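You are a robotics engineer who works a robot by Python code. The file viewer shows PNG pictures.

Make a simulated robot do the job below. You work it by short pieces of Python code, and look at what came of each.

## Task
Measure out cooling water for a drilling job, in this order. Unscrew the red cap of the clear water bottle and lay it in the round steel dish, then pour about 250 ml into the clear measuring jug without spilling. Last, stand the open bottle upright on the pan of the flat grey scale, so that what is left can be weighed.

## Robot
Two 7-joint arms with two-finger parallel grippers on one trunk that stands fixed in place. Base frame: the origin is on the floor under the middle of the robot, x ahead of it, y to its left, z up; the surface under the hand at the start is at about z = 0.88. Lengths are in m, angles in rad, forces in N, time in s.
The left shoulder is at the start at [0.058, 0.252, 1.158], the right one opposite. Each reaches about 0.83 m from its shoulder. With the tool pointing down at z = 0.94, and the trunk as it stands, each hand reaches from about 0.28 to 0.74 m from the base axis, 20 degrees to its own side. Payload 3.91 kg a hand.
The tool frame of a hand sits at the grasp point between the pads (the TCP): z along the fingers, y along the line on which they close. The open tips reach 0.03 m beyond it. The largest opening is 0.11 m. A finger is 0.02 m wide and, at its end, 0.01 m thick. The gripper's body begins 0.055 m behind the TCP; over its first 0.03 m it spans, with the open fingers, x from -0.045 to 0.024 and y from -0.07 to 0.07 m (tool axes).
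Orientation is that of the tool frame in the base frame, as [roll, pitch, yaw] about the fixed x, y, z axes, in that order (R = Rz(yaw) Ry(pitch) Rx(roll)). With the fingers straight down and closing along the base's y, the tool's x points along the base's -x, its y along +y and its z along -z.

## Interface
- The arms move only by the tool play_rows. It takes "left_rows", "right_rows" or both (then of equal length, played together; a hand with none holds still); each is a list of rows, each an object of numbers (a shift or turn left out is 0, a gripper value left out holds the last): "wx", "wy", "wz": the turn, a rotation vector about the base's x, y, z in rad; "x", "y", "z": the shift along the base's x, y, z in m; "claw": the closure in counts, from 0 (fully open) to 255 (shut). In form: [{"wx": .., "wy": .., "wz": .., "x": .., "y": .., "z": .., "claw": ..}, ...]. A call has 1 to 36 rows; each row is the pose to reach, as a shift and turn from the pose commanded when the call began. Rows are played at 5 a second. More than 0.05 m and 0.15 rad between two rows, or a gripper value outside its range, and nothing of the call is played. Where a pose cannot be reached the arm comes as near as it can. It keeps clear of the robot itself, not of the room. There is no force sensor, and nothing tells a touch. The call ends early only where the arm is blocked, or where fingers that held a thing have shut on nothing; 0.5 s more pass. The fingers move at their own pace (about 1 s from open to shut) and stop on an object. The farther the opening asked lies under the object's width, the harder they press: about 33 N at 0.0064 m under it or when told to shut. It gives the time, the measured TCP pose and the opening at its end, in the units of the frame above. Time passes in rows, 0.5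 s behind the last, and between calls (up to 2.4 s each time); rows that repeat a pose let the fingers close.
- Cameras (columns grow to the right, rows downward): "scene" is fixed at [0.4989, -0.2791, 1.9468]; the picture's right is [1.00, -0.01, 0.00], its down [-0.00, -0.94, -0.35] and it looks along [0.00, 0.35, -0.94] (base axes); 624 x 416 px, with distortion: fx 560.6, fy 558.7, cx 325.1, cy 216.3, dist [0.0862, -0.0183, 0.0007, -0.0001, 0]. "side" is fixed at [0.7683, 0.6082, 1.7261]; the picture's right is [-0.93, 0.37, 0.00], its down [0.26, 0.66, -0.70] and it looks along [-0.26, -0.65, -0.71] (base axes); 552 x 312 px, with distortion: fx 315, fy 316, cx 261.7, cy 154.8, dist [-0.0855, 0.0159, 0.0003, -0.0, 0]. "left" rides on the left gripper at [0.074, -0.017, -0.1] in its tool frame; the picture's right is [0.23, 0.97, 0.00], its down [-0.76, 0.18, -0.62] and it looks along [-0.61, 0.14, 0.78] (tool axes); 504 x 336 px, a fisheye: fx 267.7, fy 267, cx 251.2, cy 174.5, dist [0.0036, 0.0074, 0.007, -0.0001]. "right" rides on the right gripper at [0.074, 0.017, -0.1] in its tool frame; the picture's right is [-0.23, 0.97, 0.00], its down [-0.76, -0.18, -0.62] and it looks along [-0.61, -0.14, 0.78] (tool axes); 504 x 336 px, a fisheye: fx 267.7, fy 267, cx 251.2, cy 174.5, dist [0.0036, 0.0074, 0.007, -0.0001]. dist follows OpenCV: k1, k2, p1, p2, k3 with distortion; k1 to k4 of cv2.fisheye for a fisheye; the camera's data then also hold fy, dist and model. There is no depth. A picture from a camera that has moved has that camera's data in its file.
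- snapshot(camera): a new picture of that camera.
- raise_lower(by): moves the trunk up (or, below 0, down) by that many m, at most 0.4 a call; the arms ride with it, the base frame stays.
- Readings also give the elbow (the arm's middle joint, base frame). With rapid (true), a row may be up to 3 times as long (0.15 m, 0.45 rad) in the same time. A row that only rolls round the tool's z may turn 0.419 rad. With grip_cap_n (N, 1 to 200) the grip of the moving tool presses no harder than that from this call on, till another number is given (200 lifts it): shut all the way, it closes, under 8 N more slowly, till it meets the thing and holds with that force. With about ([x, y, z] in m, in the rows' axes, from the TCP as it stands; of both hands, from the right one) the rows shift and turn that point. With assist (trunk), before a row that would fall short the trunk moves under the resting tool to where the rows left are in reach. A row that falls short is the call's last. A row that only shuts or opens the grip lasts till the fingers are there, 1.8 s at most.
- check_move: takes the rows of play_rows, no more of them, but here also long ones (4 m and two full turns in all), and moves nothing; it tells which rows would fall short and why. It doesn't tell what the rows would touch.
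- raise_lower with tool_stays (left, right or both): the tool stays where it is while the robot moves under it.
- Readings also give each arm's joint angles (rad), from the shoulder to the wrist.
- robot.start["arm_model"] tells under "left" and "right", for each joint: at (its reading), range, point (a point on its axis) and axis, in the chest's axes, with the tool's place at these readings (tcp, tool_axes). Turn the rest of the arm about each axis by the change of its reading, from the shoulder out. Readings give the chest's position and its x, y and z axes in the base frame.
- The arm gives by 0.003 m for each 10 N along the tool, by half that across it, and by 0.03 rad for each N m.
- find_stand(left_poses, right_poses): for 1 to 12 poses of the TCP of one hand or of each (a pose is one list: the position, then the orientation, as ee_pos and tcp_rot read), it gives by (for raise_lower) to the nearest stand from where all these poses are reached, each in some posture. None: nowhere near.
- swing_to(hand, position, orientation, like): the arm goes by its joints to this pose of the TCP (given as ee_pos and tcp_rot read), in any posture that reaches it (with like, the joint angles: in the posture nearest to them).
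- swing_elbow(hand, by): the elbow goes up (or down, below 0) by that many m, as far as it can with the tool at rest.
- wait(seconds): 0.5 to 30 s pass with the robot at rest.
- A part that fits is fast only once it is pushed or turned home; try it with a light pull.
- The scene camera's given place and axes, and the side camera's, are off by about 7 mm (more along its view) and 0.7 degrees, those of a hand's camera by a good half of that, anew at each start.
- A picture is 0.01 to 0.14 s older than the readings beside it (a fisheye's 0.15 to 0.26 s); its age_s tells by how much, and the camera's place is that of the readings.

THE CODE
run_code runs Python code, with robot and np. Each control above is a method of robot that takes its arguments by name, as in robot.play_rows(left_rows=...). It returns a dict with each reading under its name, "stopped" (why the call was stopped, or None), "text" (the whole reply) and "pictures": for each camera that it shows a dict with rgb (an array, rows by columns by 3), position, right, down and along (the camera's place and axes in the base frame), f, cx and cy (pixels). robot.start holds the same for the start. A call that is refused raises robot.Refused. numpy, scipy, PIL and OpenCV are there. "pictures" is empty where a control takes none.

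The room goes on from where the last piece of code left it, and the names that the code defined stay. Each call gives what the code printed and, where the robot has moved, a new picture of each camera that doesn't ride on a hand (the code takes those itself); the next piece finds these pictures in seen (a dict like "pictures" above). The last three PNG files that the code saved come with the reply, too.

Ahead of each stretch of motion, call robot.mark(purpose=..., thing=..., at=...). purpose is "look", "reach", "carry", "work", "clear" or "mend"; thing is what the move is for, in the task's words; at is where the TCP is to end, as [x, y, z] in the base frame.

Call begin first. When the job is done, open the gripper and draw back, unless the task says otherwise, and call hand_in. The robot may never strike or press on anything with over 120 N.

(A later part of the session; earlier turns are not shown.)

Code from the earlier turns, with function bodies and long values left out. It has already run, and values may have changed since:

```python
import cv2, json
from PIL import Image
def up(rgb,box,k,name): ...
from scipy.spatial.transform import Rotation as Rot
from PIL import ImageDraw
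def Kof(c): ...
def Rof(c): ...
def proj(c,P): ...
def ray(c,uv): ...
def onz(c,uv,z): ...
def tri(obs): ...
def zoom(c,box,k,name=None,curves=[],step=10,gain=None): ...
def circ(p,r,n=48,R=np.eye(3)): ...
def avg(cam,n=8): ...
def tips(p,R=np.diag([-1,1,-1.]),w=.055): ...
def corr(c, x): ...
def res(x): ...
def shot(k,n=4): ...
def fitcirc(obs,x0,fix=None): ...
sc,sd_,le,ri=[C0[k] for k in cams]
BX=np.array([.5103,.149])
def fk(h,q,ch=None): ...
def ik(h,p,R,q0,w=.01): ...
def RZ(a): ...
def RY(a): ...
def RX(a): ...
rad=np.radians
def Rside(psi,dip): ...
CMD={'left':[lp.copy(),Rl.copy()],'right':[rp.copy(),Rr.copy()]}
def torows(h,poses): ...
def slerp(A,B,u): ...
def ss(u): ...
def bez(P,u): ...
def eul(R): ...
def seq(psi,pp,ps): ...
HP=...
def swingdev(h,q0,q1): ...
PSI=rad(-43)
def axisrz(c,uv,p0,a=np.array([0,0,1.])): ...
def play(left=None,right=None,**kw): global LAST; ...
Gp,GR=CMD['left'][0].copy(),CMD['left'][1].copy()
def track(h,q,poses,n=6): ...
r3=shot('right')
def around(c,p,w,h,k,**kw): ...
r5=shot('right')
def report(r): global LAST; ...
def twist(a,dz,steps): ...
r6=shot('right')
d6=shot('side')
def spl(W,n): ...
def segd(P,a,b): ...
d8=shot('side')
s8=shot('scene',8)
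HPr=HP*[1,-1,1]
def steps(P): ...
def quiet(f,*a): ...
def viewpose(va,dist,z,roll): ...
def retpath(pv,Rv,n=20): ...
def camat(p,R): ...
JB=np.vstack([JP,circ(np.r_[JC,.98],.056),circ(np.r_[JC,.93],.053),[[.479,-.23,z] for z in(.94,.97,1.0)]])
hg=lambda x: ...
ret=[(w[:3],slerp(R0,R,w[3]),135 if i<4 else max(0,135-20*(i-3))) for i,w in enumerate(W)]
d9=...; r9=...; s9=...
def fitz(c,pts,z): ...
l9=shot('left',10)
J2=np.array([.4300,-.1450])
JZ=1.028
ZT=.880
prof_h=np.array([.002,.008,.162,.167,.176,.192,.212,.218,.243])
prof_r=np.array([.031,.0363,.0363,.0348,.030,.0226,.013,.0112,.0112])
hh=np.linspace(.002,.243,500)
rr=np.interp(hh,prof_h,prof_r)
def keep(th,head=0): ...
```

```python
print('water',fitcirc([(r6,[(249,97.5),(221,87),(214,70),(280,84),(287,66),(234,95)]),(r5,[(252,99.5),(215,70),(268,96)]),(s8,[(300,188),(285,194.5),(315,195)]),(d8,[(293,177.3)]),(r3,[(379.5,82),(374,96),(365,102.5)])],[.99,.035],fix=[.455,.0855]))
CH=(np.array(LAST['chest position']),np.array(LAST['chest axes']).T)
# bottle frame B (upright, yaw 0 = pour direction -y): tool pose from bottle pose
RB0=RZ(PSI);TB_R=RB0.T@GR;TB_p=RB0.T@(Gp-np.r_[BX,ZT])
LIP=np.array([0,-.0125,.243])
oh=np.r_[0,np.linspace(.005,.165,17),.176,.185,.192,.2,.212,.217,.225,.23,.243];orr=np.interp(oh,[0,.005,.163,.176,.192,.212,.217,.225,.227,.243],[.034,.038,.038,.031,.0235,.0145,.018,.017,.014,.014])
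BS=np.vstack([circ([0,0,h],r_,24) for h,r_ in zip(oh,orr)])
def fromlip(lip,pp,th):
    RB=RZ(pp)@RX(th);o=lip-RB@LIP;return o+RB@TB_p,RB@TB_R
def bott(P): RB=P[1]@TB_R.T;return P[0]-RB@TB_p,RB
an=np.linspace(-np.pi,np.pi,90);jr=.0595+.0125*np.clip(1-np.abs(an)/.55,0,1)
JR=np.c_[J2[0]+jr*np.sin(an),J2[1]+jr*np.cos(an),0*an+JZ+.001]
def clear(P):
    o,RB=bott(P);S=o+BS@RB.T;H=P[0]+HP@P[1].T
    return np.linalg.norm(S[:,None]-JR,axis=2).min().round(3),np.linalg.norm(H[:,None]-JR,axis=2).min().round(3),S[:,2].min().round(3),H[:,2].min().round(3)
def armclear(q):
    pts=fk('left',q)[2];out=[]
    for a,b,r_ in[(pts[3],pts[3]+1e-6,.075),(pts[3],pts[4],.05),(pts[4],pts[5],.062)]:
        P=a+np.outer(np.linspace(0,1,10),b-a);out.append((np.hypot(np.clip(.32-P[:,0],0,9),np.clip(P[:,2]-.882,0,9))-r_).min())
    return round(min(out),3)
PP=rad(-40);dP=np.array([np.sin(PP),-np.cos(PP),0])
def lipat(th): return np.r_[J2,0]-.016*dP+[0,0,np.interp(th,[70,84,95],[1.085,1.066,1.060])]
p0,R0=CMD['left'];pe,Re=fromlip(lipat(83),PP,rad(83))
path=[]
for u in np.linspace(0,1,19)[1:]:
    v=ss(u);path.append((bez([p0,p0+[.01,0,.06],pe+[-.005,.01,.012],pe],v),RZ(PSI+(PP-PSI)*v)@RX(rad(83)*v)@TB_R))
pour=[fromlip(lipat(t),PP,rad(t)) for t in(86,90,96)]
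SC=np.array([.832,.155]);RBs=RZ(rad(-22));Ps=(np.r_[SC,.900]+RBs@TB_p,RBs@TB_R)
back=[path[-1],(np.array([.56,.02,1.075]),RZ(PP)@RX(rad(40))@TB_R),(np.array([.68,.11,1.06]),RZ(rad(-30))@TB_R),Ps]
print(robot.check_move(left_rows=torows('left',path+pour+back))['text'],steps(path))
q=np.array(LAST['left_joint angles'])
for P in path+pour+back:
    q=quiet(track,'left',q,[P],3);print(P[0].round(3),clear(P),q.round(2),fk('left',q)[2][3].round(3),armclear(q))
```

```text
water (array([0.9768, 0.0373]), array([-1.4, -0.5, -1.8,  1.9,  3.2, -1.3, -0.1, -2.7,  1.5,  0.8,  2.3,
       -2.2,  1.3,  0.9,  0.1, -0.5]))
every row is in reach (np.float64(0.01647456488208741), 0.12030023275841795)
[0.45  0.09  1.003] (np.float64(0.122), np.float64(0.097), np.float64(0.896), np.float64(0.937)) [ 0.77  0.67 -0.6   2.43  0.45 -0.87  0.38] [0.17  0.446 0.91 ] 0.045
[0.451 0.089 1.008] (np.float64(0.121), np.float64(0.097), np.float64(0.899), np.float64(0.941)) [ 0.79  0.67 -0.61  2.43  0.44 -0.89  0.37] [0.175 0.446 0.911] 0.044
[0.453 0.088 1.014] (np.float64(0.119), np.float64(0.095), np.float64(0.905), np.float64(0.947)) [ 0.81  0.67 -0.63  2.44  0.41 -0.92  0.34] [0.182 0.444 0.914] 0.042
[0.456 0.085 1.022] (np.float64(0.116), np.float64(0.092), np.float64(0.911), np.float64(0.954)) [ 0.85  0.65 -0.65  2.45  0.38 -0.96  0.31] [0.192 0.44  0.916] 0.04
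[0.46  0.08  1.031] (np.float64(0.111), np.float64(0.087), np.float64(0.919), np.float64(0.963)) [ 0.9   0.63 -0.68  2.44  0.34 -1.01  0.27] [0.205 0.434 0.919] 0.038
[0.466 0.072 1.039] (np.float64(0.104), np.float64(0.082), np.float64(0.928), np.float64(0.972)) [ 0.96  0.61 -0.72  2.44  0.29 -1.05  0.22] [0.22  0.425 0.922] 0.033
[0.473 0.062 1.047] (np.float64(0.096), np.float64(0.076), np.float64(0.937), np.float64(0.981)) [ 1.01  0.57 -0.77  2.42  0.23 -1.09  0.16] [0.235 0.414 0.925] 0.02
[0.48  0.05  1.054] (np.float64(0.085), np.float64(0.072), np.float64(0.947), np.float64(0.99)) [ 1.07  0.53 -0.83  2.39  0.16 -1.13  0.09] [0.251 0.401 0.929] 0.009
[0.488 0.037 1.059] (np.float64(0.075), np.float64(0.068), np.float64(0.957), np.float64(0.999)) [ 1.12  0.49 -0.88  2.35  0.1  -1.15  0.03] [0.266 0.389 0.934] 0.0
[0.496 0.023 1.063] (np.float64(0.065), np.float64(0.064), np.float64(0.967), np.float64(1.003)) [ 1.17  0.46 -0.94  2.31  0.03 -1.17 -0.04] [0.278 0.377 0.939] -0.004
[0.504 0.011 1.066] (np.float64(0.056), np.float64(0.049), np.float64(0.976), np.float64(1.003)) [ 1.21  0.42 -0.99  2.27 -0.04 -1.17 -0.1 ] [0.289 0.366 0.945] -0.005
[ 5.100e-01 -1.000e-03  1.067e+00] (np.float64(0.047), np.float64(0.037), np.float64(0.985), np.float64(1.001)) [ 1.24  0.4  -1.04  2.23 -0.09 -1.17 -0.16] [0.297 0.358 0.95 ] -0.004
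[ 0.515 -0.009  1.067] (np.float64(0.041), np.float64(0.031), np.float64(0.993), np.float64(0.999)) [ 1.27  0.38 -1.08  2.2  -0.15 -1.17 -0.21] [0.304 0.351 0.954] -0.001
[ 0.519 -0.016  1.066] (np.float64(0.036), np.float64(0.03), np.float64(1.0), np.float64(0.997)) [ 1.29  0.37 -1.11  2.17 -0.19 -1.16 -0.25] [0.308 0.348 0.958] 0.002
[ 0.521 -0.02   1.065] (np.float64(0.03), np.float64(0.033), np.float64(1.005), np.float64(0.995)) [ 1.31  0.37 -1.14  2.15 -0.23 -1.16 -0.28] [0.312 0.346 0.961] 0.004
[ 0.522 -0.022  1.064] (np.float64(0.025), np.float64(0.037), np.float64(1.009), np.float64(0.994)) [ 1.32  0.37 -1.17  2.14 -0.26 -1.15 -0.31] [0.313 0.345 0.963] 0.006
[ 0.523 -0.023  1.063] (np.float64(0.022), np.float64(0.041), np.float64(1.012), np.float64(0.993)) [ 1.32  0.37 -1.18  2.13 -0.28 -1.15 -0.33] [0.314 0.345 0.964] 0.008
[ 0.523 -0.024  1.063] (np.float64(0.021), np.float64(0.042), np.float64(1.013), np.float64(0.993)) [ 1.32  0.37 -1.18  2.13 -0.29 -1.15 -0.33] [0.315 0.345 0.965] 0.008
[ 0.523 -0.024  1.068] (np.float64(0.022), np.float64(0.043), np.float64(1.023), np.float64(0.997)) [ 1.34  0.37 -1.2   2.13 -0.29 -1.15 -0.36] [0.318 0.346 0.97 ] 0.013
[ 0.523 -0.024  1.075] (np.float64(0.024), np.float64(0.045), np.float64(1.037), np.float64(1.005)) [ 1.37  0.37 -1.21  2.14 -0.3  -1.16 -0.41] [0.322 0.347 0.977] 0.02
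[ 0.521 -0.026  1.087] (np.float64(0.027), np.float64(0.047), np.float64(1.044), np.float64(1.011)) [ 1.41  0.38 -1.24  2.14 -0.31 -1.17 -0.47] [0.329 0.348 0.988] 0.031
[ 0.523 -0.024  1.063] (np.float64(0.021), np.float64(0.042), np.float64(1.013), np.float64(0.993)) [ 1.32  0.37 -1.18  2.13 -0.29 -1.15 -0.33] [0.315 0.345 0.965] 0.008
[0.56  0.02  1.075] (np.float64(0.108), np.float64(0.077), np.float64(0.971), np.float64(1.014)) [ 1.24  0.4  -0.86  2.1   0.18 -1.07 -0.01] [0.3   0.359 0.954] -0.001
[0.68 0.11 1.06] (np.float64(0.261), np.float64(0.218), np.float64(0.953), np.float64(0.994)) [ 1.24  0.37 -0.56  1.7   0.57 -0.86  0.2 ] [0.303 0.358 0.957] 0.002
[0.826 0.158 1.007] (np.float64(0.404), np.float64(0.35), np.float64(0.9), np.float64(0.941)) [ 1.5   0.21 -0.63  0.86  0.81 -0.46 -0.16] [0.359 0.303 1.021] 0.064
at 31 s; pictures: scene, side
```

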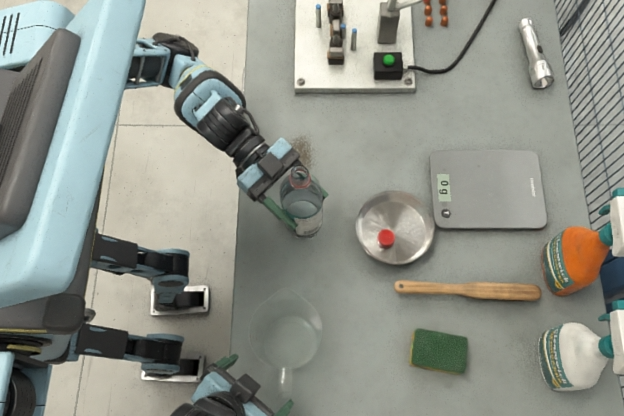

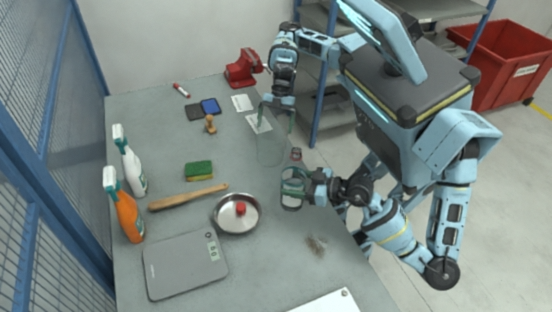

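```python
def lipat(th): return np.r_[J2,0]-.016*dP+[0,0,np.interp(th,[70,84,95],[1.082,1.063,1.054])]
pe,Re=fromlip(lipat(82),PP,rad(82))
robot.mark(purpose='carry',thing='clear water bottle',at=list(map(float,pe)))
r=robot.swing_elbow(hand='left',by=.06);report(r);print(r['left_elbow'])
path=[]
for u in np.linspace(0,1,19)[1:]:
    v=ss(u);path.append((bez([p0,p0+[.02,0,.06],pe+[0,.015,.012],pe],v),RZ(PSI+(PP-PSI)*v)@RX(rad(82)*v)@TB_R))
ck=robot.check_move(left_rows=torows('left',path+pour+back))['text'];print(ck)
sx=shot('scene',3);dj=np.abs(cv2.GaussianBlur(sx['rgb']-s9['rgb'],(0,0),1))[280:400,245:330].max();print('jug change',dj)
if ck.startswith('every') and r['left_elbow'][2]>.95 and dj<12:
    r=play(left=path)
s10=shot('scene',8);d10=shot('side',8);r10=shot('right',10);l10=shot('left')
def meas(h='left'): return np.array(LAST[h+'_ee_pos']),Rot.from_euler('xyz',LAST[h+'_tcp_rot']).as_matrix()
def bcurves():
    o,RB=bott(meas());print('tilt',np.degrees(np.arccos(RB[2,2])).round(2),'lip',(o+RB@LIP).round(4))
    return [o+circ([0,0,h],r_)@RB.T for h,r_ in[(.243,.013),(.222,.017),(.1415,.0375),(.003,.036)]]+[JR]
cv=bcurves()
zoom(s10,(235,190,420,400),6,'a.png',curves=cv,step=20);zoom(d10,(210,90,330,210),9,'b.png',curves=cv,step=20);zoom(l10,(0,0,504,260),2,'c.png',step=20)
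```

```text
left [0.4503, 0.0905, 1.0035] err [0.0002 0.0009 0.0017] [0.002 0.002 0.002] w 0.0689 q [0.979, 0.853, -0.866, 2.429, 0.307, -0.773, 0.709]
right [0.379, -0.2266, 0.9751] err [-0.001   0.0014  0.0001] [-0.002  0.003 -0.001] w 0.11 q [1.84, 1.306, -1.456, 2.461, -1.756, 1.11, -2.866]
31.8 None []
[0.1983, 0.4842, 0.9669]
every row is in reach
jug change 8.332601658486546
left [0.5228, -0.0234, 1.059] err [-0.0001  0.0004 -0.0001] [-0.005  0.001 -0.001] w 0.0687 q [1.506, 0.421, -1.382, 2.128, -0.281, -1.199, -0.099] el [0.3403, 0.359, 1.0125]
right [0.3789, -0.2267, 0.9751] err [-0.0011  0.0013  0.0001] [-0.002  0.003 -0.001] w 0.11 q [1.84, 1.306, -1.454, 2.461, -1.756, 1.11, -2.866] el [0.173, -0.564, 1.1412]
t 35.6 stopped None
tilt 81.73 lip [ 0.4401 -0.1323  1.0662]
at 37 s; pictures: scene, side, a.png, b.png, c.png
```

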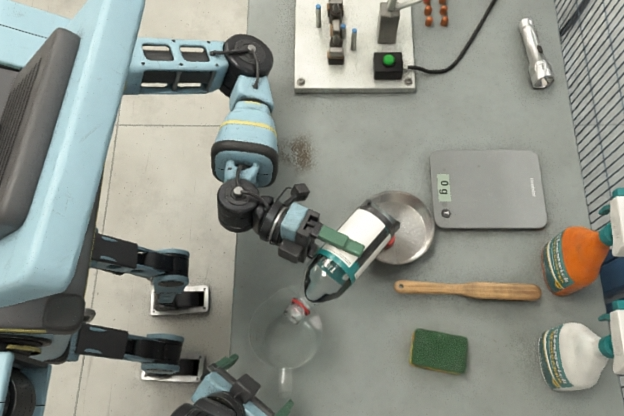

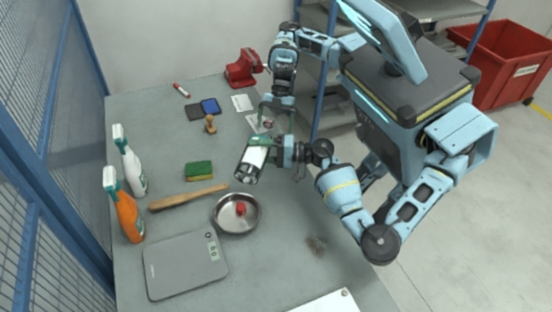

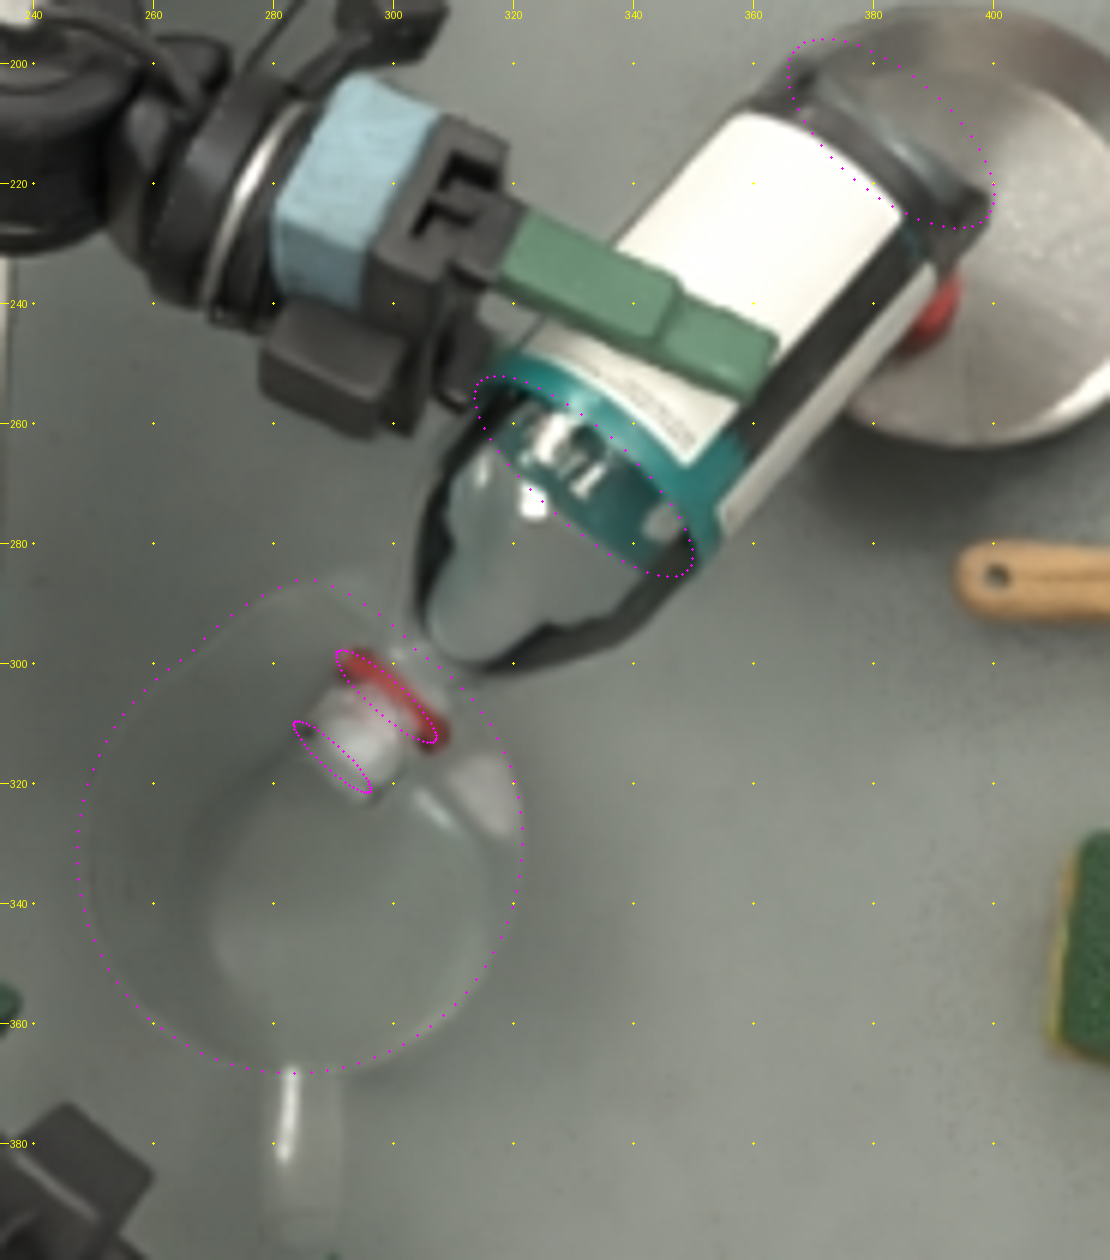

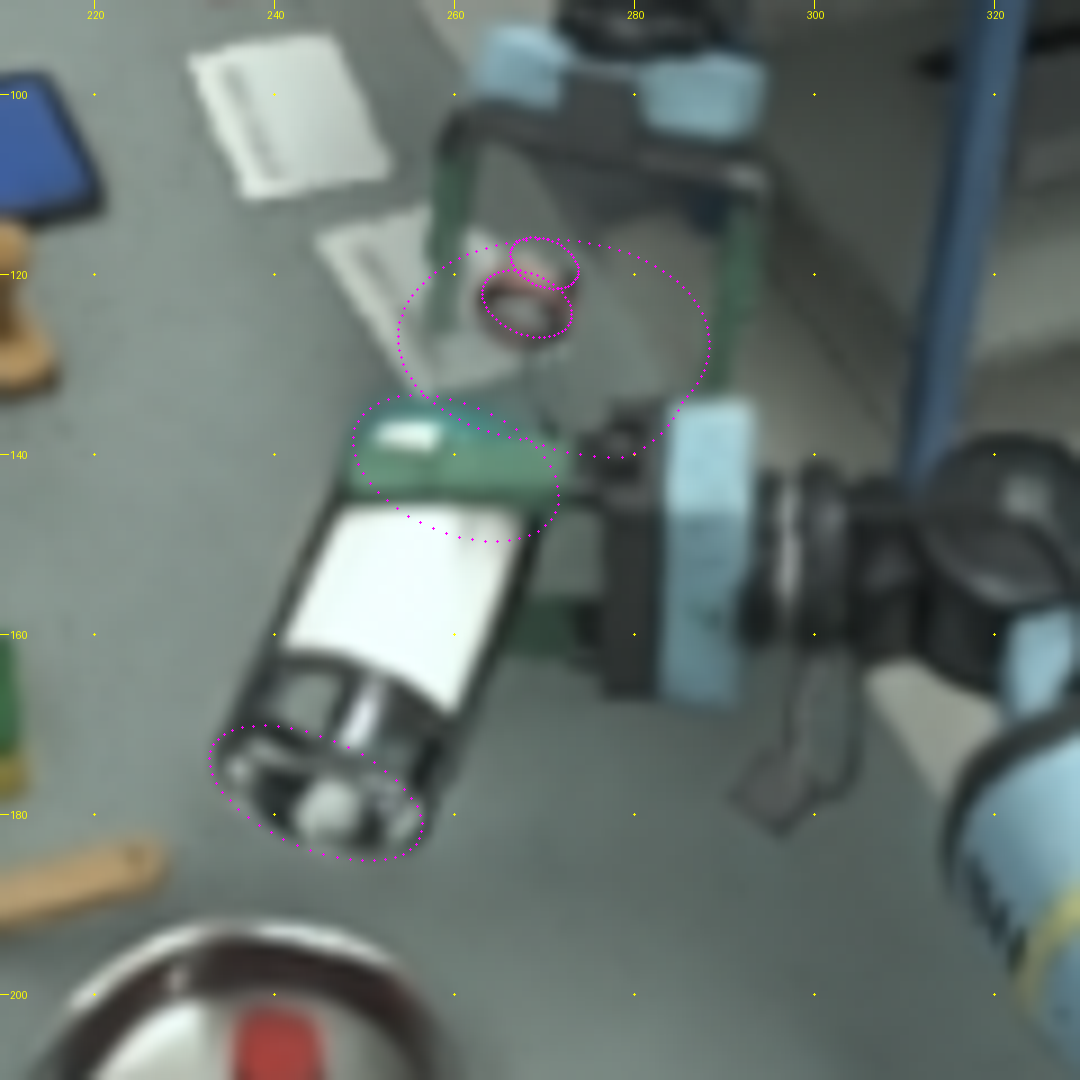

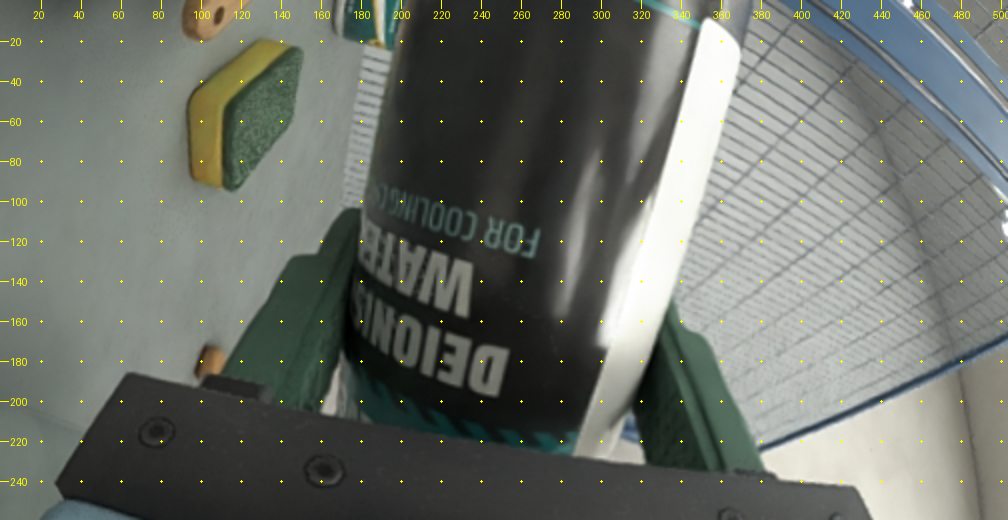

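```python
print(keep(81.7,-.0089))
def tiltrows(ths): return [fromlip(lipat(t),PP,rad(t)) for t in ths]
P=tiltrows(list(np.linspace(82.6,84.5,4))+list(np.linspace(84.8,91,22)))
robot.mark(purpose='work',thing='pour water into the measuring jug',at=list(map(float,P[-1][0])))
r=play(left=P);cv=bcurves()
r11=shot('right',8);s11=shot('scene',4)
def jin(z): return .0475+(z-.885)*.066
J3=np.array([.4292,-.1445])
zoom(r11,(200,70,370,235),7,'a.png',gain=2,curves=[circ(np.r_[J3,.916],jin(.916))])
zoom(s11,(225,250,370,400),7,'b.png',gain=1.5,step=20)
```

```text
392.3114915024001
left [0.5229, -0.0242, 1.0717] err [ 0.0004  0.0001 -0.0004] [ 0.002  0.004 -0.004] w 0.0687 q [1.557, 0.424, -1.415, 2.135, -0.298, -1.213, -0.208] el [0.343, 0.3607, 1.0261]
right [0.3789, -0.2267, 0.9751] err [-0.0011  0.0013  0.0001] [-0.002  0.003 -0.001] w 0.11 q [1.84, 1.306, -1.454, 2.461, -1.756, 1.11, -2.866] el [0.173, -0.564, 1.1412]
t 42.5 stopped None
tilt 90.94 lip [ 0.4402 -0.1323  1.0569]
at 43 s; pictures: scene, side, a.png, b.png
```

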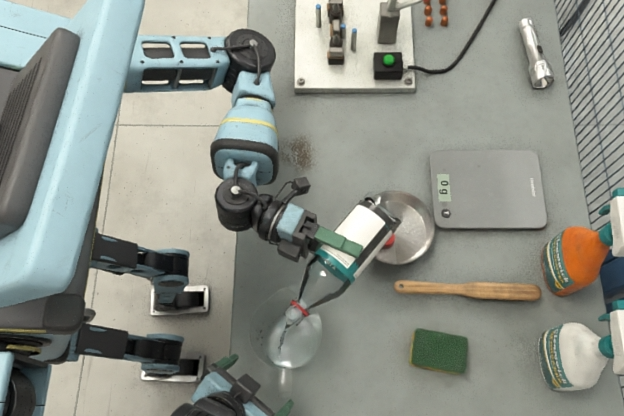

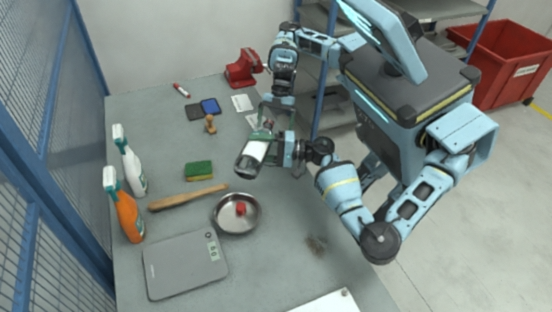

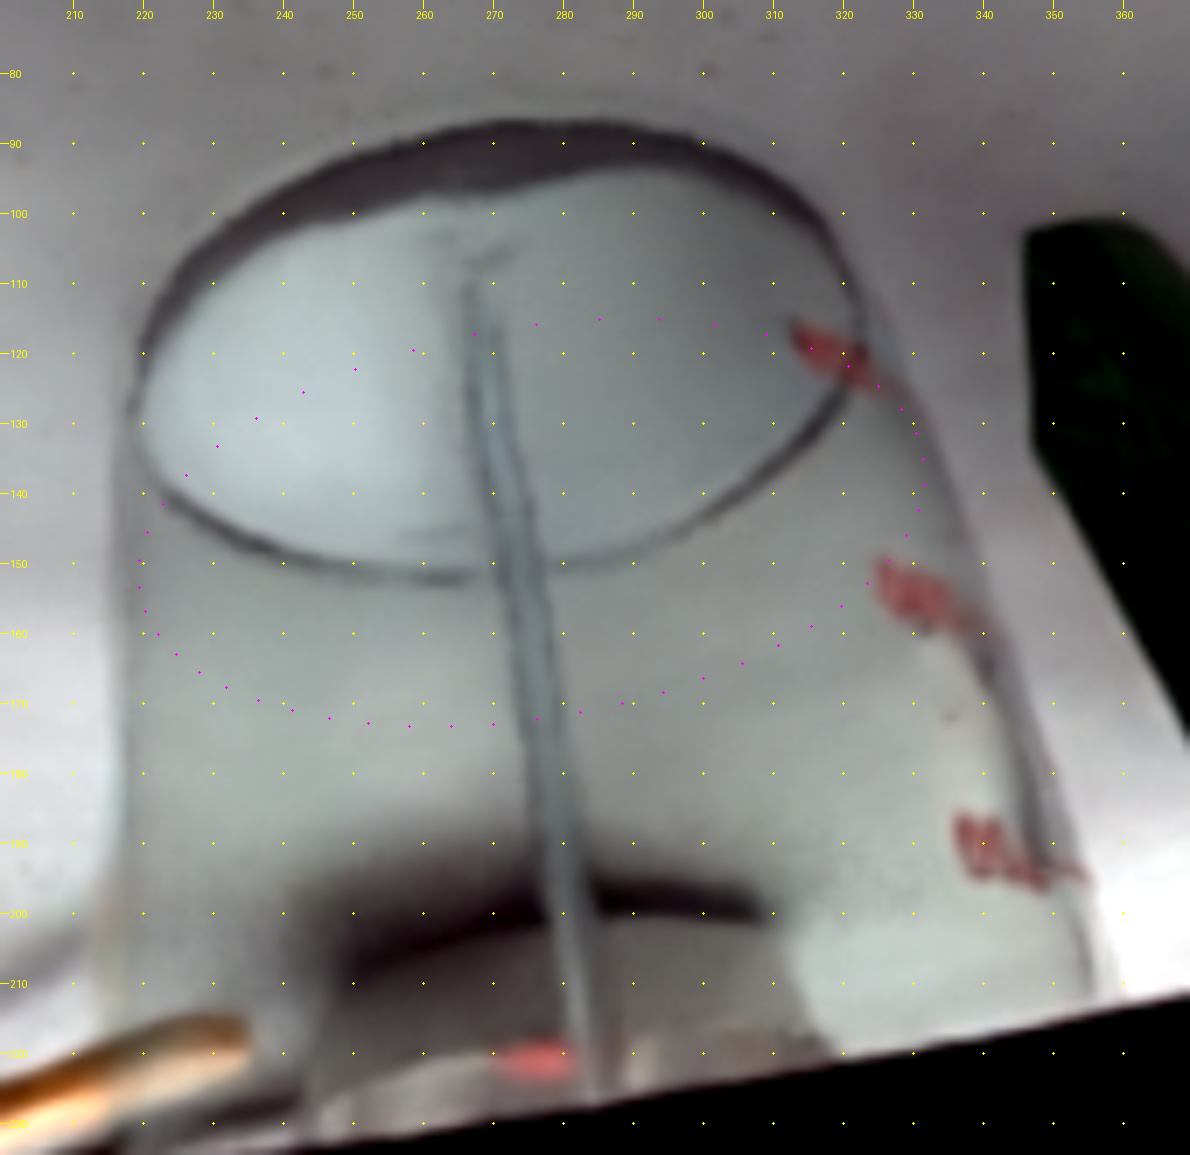

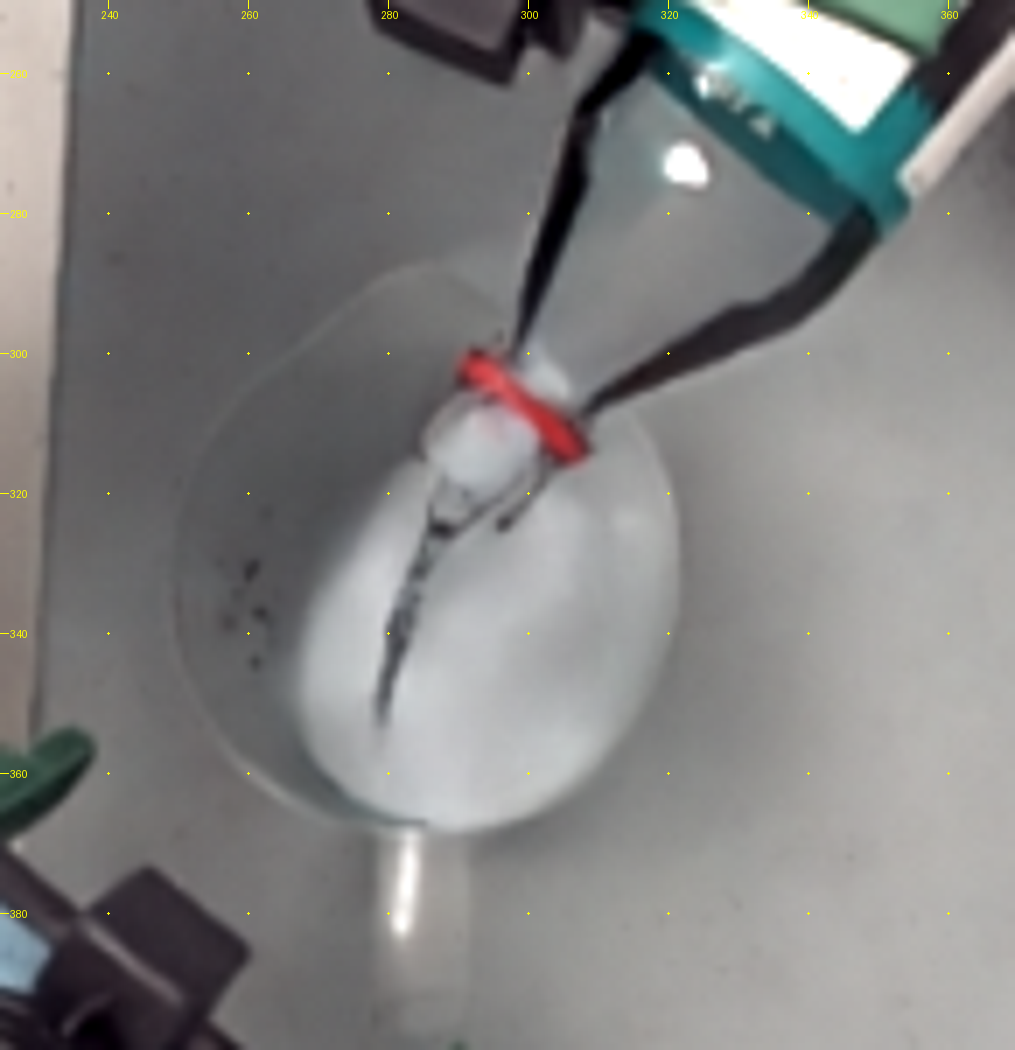

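```python
def unwrap(c,off=0):
    az=rad(np.arange(-40,320,1.));zs=np.arange(.955,.870,-.0005)
    A,Z=np.meshgrid(az,zs);Rr=jin(Z)+off
    uv=proj(c,np.c_[(J3[0]+Rr*np.cos(A)).ravel(),(J3[1]+Rr*np.sin(A)).ravel(),Z.ravel()]).astype(np.float32)
    return cv2.remap(c['rgb'].astype(np.float32),uv[:,0].reshape(A.shape),uv[:,1].reshape(A.shape),cv2.INTER_CUBIC),zs
def showun(c,off=0):
    U,zs=unwrap(c,off);U=(U-np.median(U,axis=(0,1)))*2.5+128
    im=Image.fromarray(np.clip(U,0,255).astype(np.uint8)).resize((1080,len(zs)*3),Image.BICUBIC);d=ImageDraw.Draw(im)
    for z in np.arange(.88,.951,.01):
        Y=((.955-z)/.0005+.5)*3;d.text((0,Y-5),'%.2f'%z,fill=(255,255,0))
        for X in range(40,1080,20): d.line([(X,Y),(X+2,Y)],fill=(255,255,0))
    return im
r12=shot('right',8);print(robot.snapshot(camera='right')['text'])
Image.fromarray(np.vstack([showun(r10,.002),showun(r11),showun(r12)])).save('a.png')
```

```text
taken
at 46 s; pictures: a.png
```

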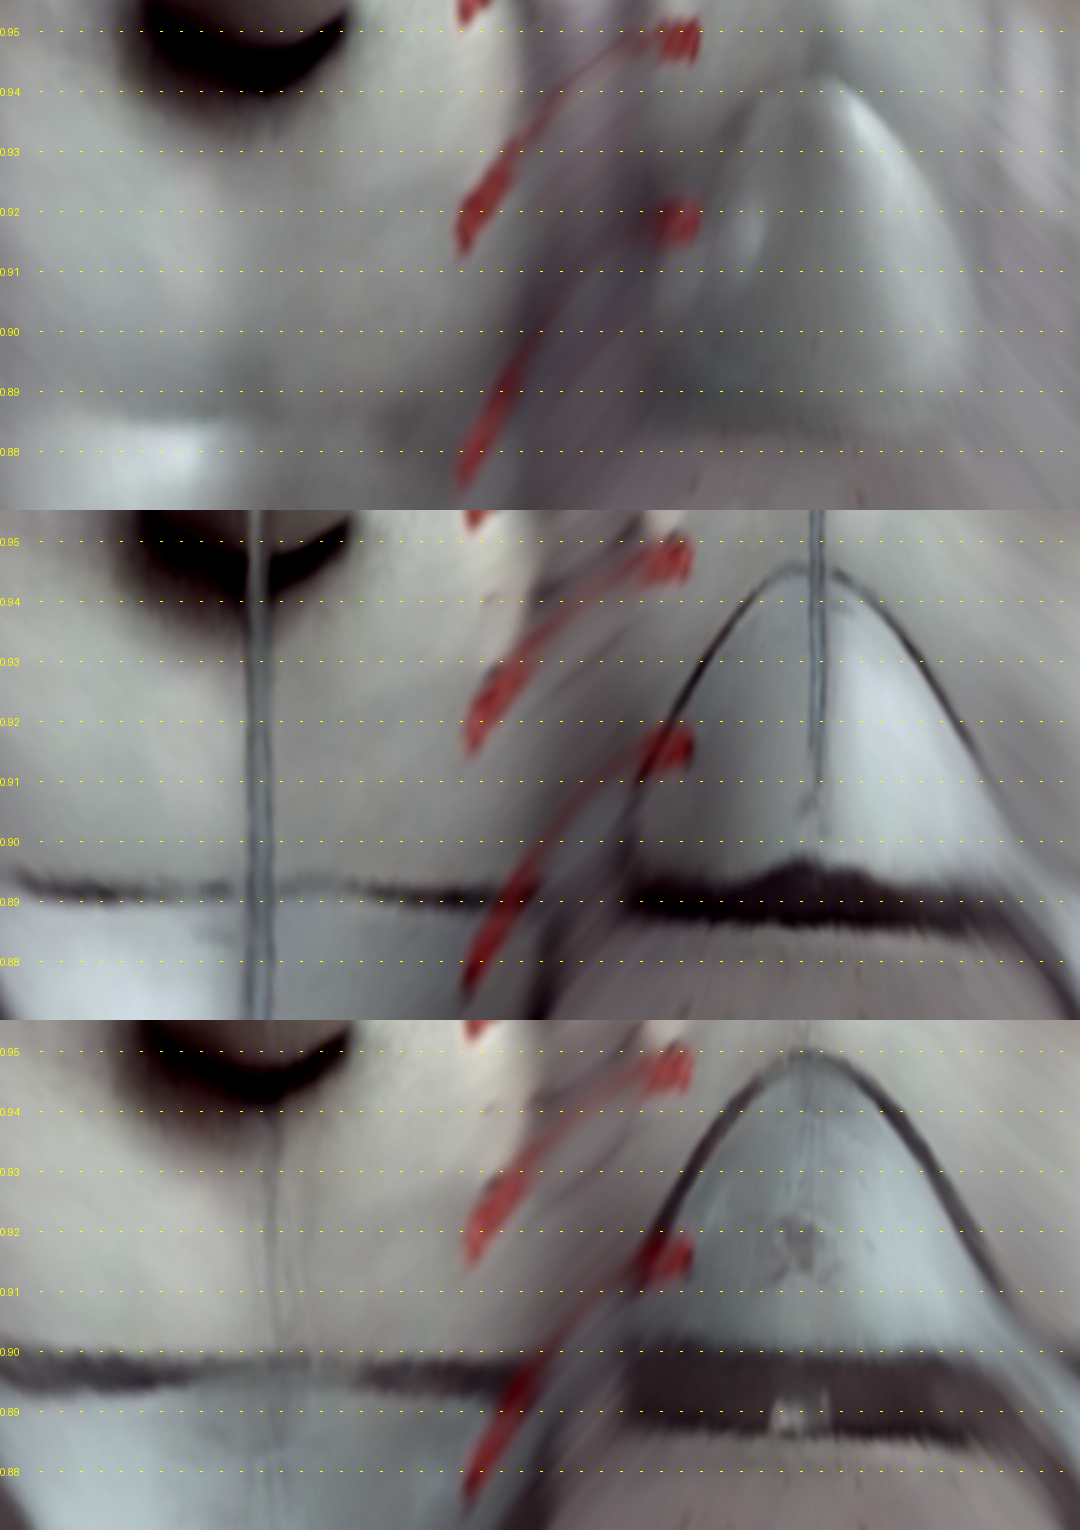

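```python
P=tiltrows(np.linspace(91.5,95,8))
robot.mark(purpose='work',thing='pour water into the measuring jug',at=list(map(float,P[-1][0])))
r=play(left=P);cv=bcurves()
r13=shot('right',6)
showun(r13).save('a.png')
```

```text
left [0.5202, -0.0247, 1.0771] err [-0.0014  0.0006 -0.0012] [-0.005  0.003 -0.003] w 0.069 q [1.578, 0.422, -1.428, 2.138, -0.307, -1.218, -0.253] el [0.3483, 0.3605, 1.0318]
right [0.3788, -0.2266, 0.9751] err [-0.0012  0.0014  0.0001] [-0.002  0.003 -0.001] w 0.11 q [1.84, 1.306, -1.454, 2.461, -1.756, 1.11, -2.866] el [0.173, -0.564, 1.1412]
t 48.3 stopped None
tilt 94.64 lip [ 0.4384 -0.132   1.0536]
at 49 s; pictures: scene, side, a.png
```

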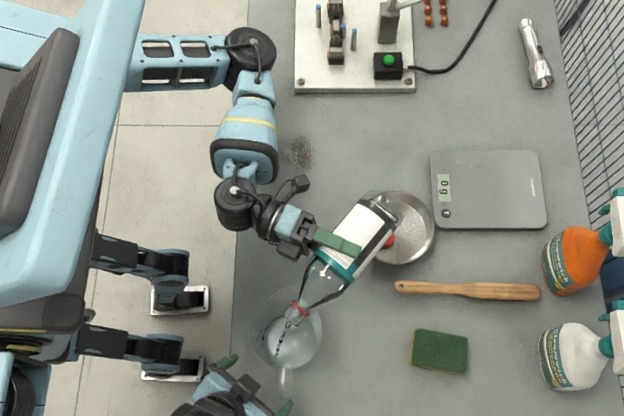

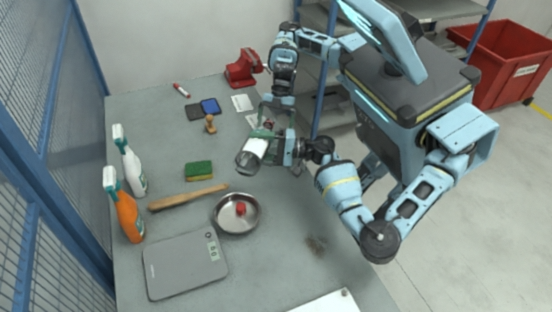

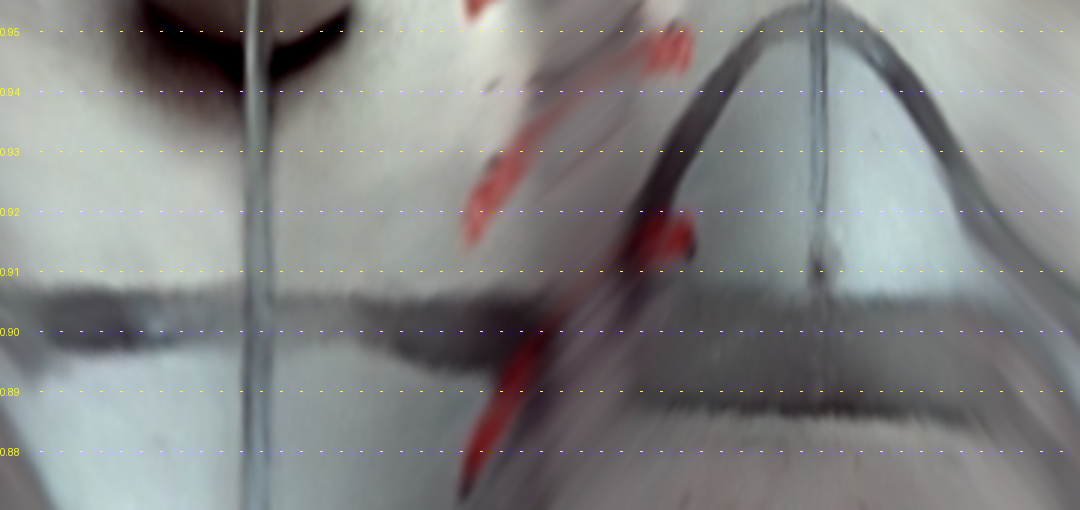

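```python
r14=shot('right',6)
showun(r14).save('a.png');zoom(r14,(200,70,370,235),7,'b.png',gain=2)
```

```text
at 51 s; pictures: a.png, b.png
```

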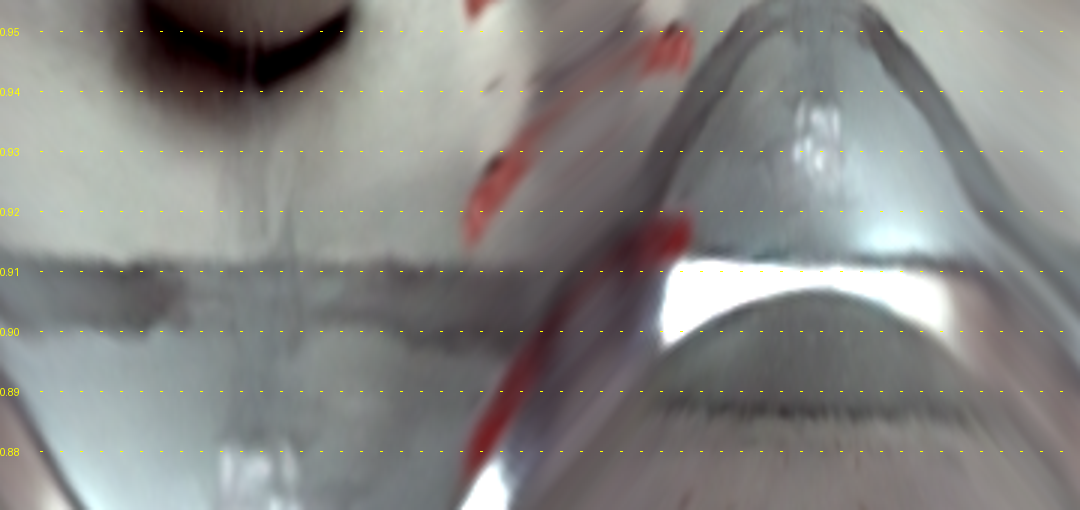

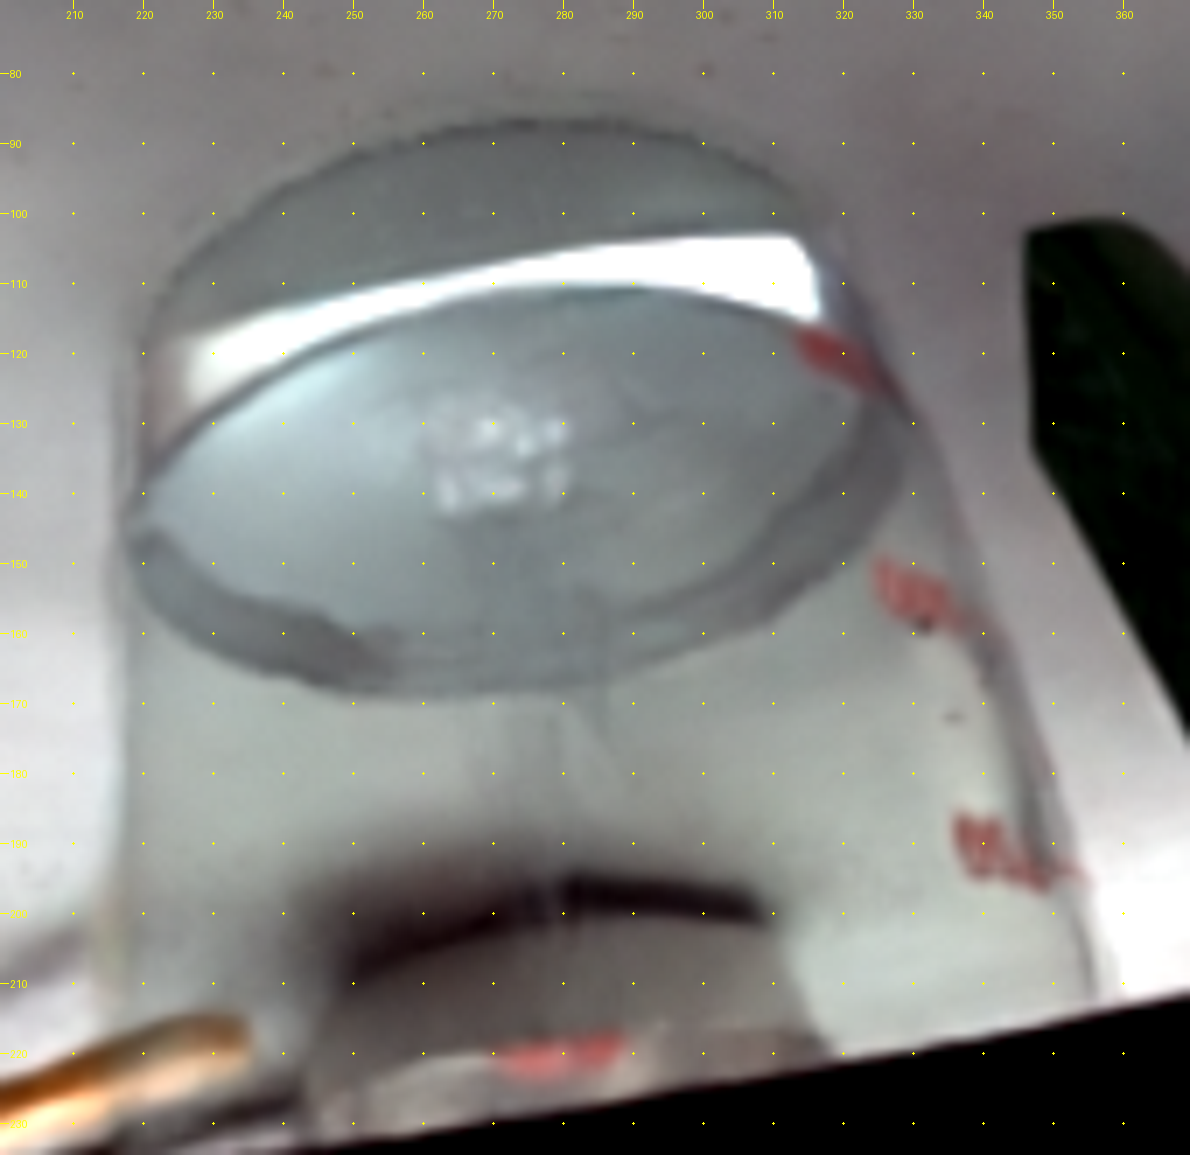

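```python
def level(c):
    U,zs=unwrap(c);G=U.mean(2);far=np.c_[G[:,15:60],G[:,115:150]].mean(1);d=-np.gradient(cv2.GaussianBlur(far[:,None],(1,0),0,sigmaY=1.5)[:,0])
    m=(zs<.930)&(zs>.895);i=np.argmax(np.where(m,d,-9));w=np.clip(d[i-3:i+4],0,99);z=(zs[i-3:i+4]@w)/w.sum()
    return round(float(z),4),round(250+(z-.9183)*7650)
print([level(c) for c in(r12,r13,r14)])
r15=shot('right',3);lv=level(r15);print(lv)
TH=95+float(np.clip((250-lv[1])/23,0.3,1.8));print(TH)
P=tiltrows(np.linspace(95,TH,5)[1:])
r=play(left=P);cv=bcurves()
r16=shot('right',4);print(level(r16))
Image.fromarray(np.vstack([showun(r15),showun(r16)])).save('a.png')
```

```text
[(0.8991, 103), (0.9069, 163), (0.9119, 201)]
(0.9145, 221)
96.26086956521739
left [0.5225, -0.0256, 1.0818] err [0.0013 0.0001 0.0005] [-0.003 -0.    -0.004] w 0.0689 q [1.604, 0.424, -1.445, 2.142, -0.307, -1.227, -0.257] el [0.352, 0.3631, 1.0381]
right [0.3787, -0.2266, 0.9752] err [-0.0013  0.0014  0.0002] [-0.002  0.003 -0.001] w 0.11 q [1.841, 1.306, -1.452, 2.463, -1.752, 1.112, -2.866] el [0.1728, -0.5676, 1.141]
t 55.1 stopped None
tilt 96.14 lip [ 0.4411 -0.1324  1.0548]
(0.9155, 229)
at 55 s; pictures: scene, side, a.png
```

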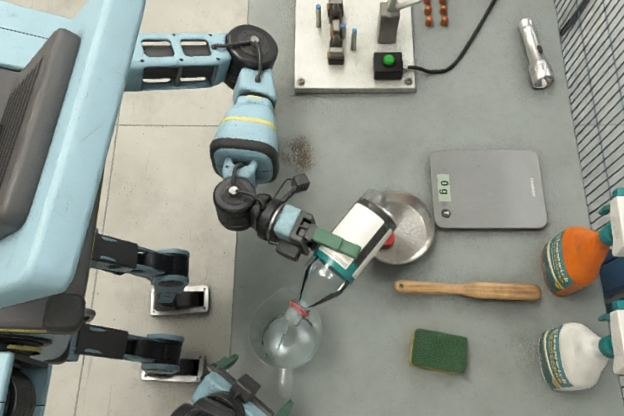

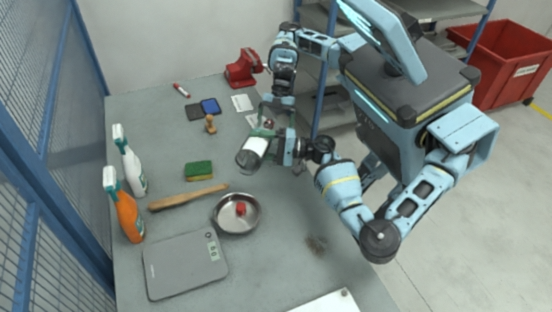

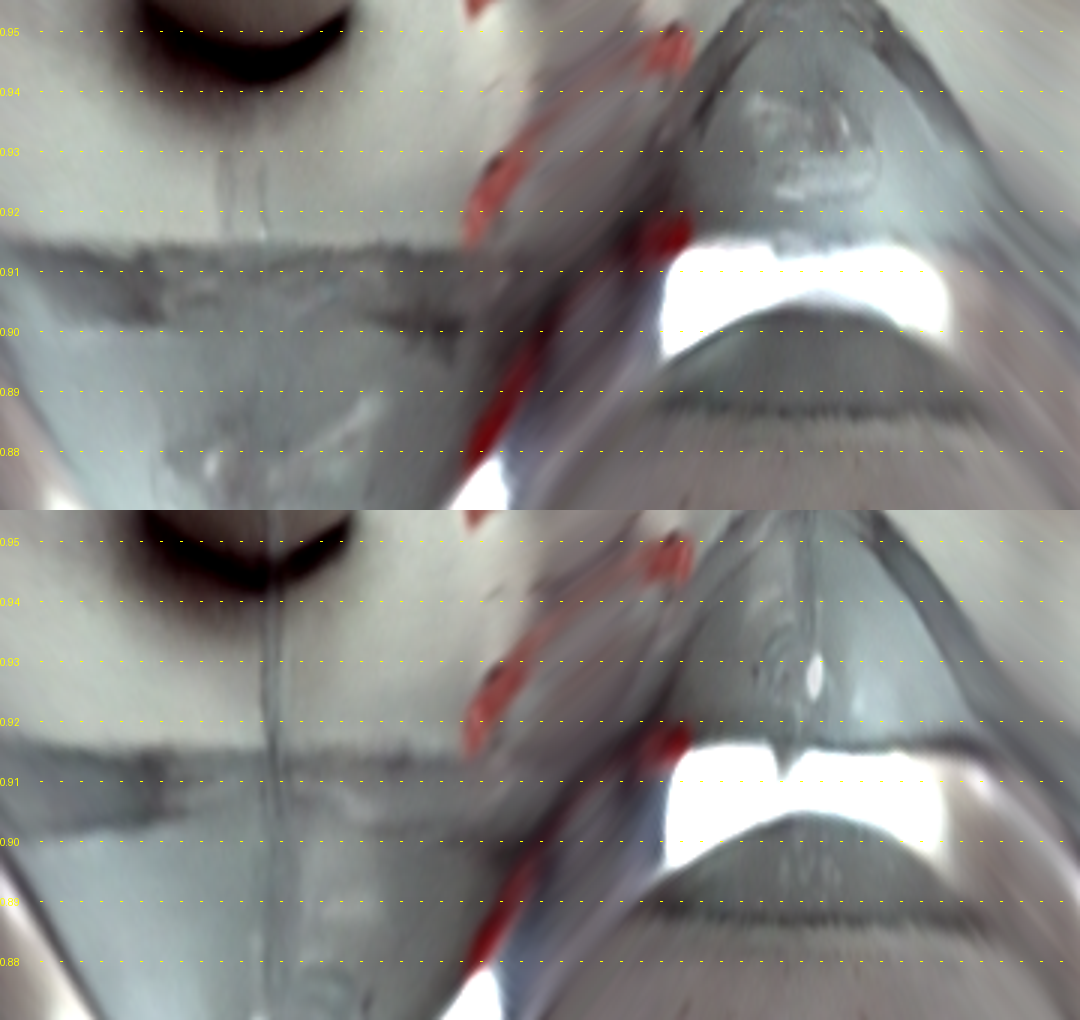

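```python
r17=shot('right',4);lv=level(r17);print(lv)
for i in range(2):
    if lv[1]>=246: break
    robot.wait(seconds=1.0);r17=shot('right',4);lv=level(r17);print(lv)
if lv[1]>=242:
    P=tiltrows([TH+(72-TH)*ss(u) for u in np.linspace(0,1,8)[1:]])
    robot.mark(purpose='work',thing='pour water into the measuring jug',at=list(map(float,P[-1][0])))
    r=play(left=P);cv=bcurves()
r18=shot('right',6);print(level(r18))
Image.fromarray(np.vstack([showun(r17),showun(r18)])).save('a.png');zoom(r18,(200,70,370,235),7,'b.png',gain=2)
```

```text
(0.918, 247)
left [0.5214, -0.0258, 1.0493] err [0.0006 0.0004 0.0002] [-0.001  0.002 -0.001] w 0.0689 q [1.447, 0.407, -1.323, 2.131, -0.234, -1.194, -0.016] el [0.3318, 0.3556, 0.9968]
right [0.3788, -0.2267, 0.9752] err [-0.0012  0.0013  0.0002] [-0.002  0.003 -0.001] w 0.11 q [1.841, 1.306, -1.452, 2.463, -1.754, 1.112, -2.866] el [0.1728, -0.5676, 1.141]
t 59.7 stopped None
tilt 71.88 lip [ 0.4408 -0.1322  1.0798]
(0.9189, 255)
at 60 s; pictures: scene, side, a.png, b.png
```

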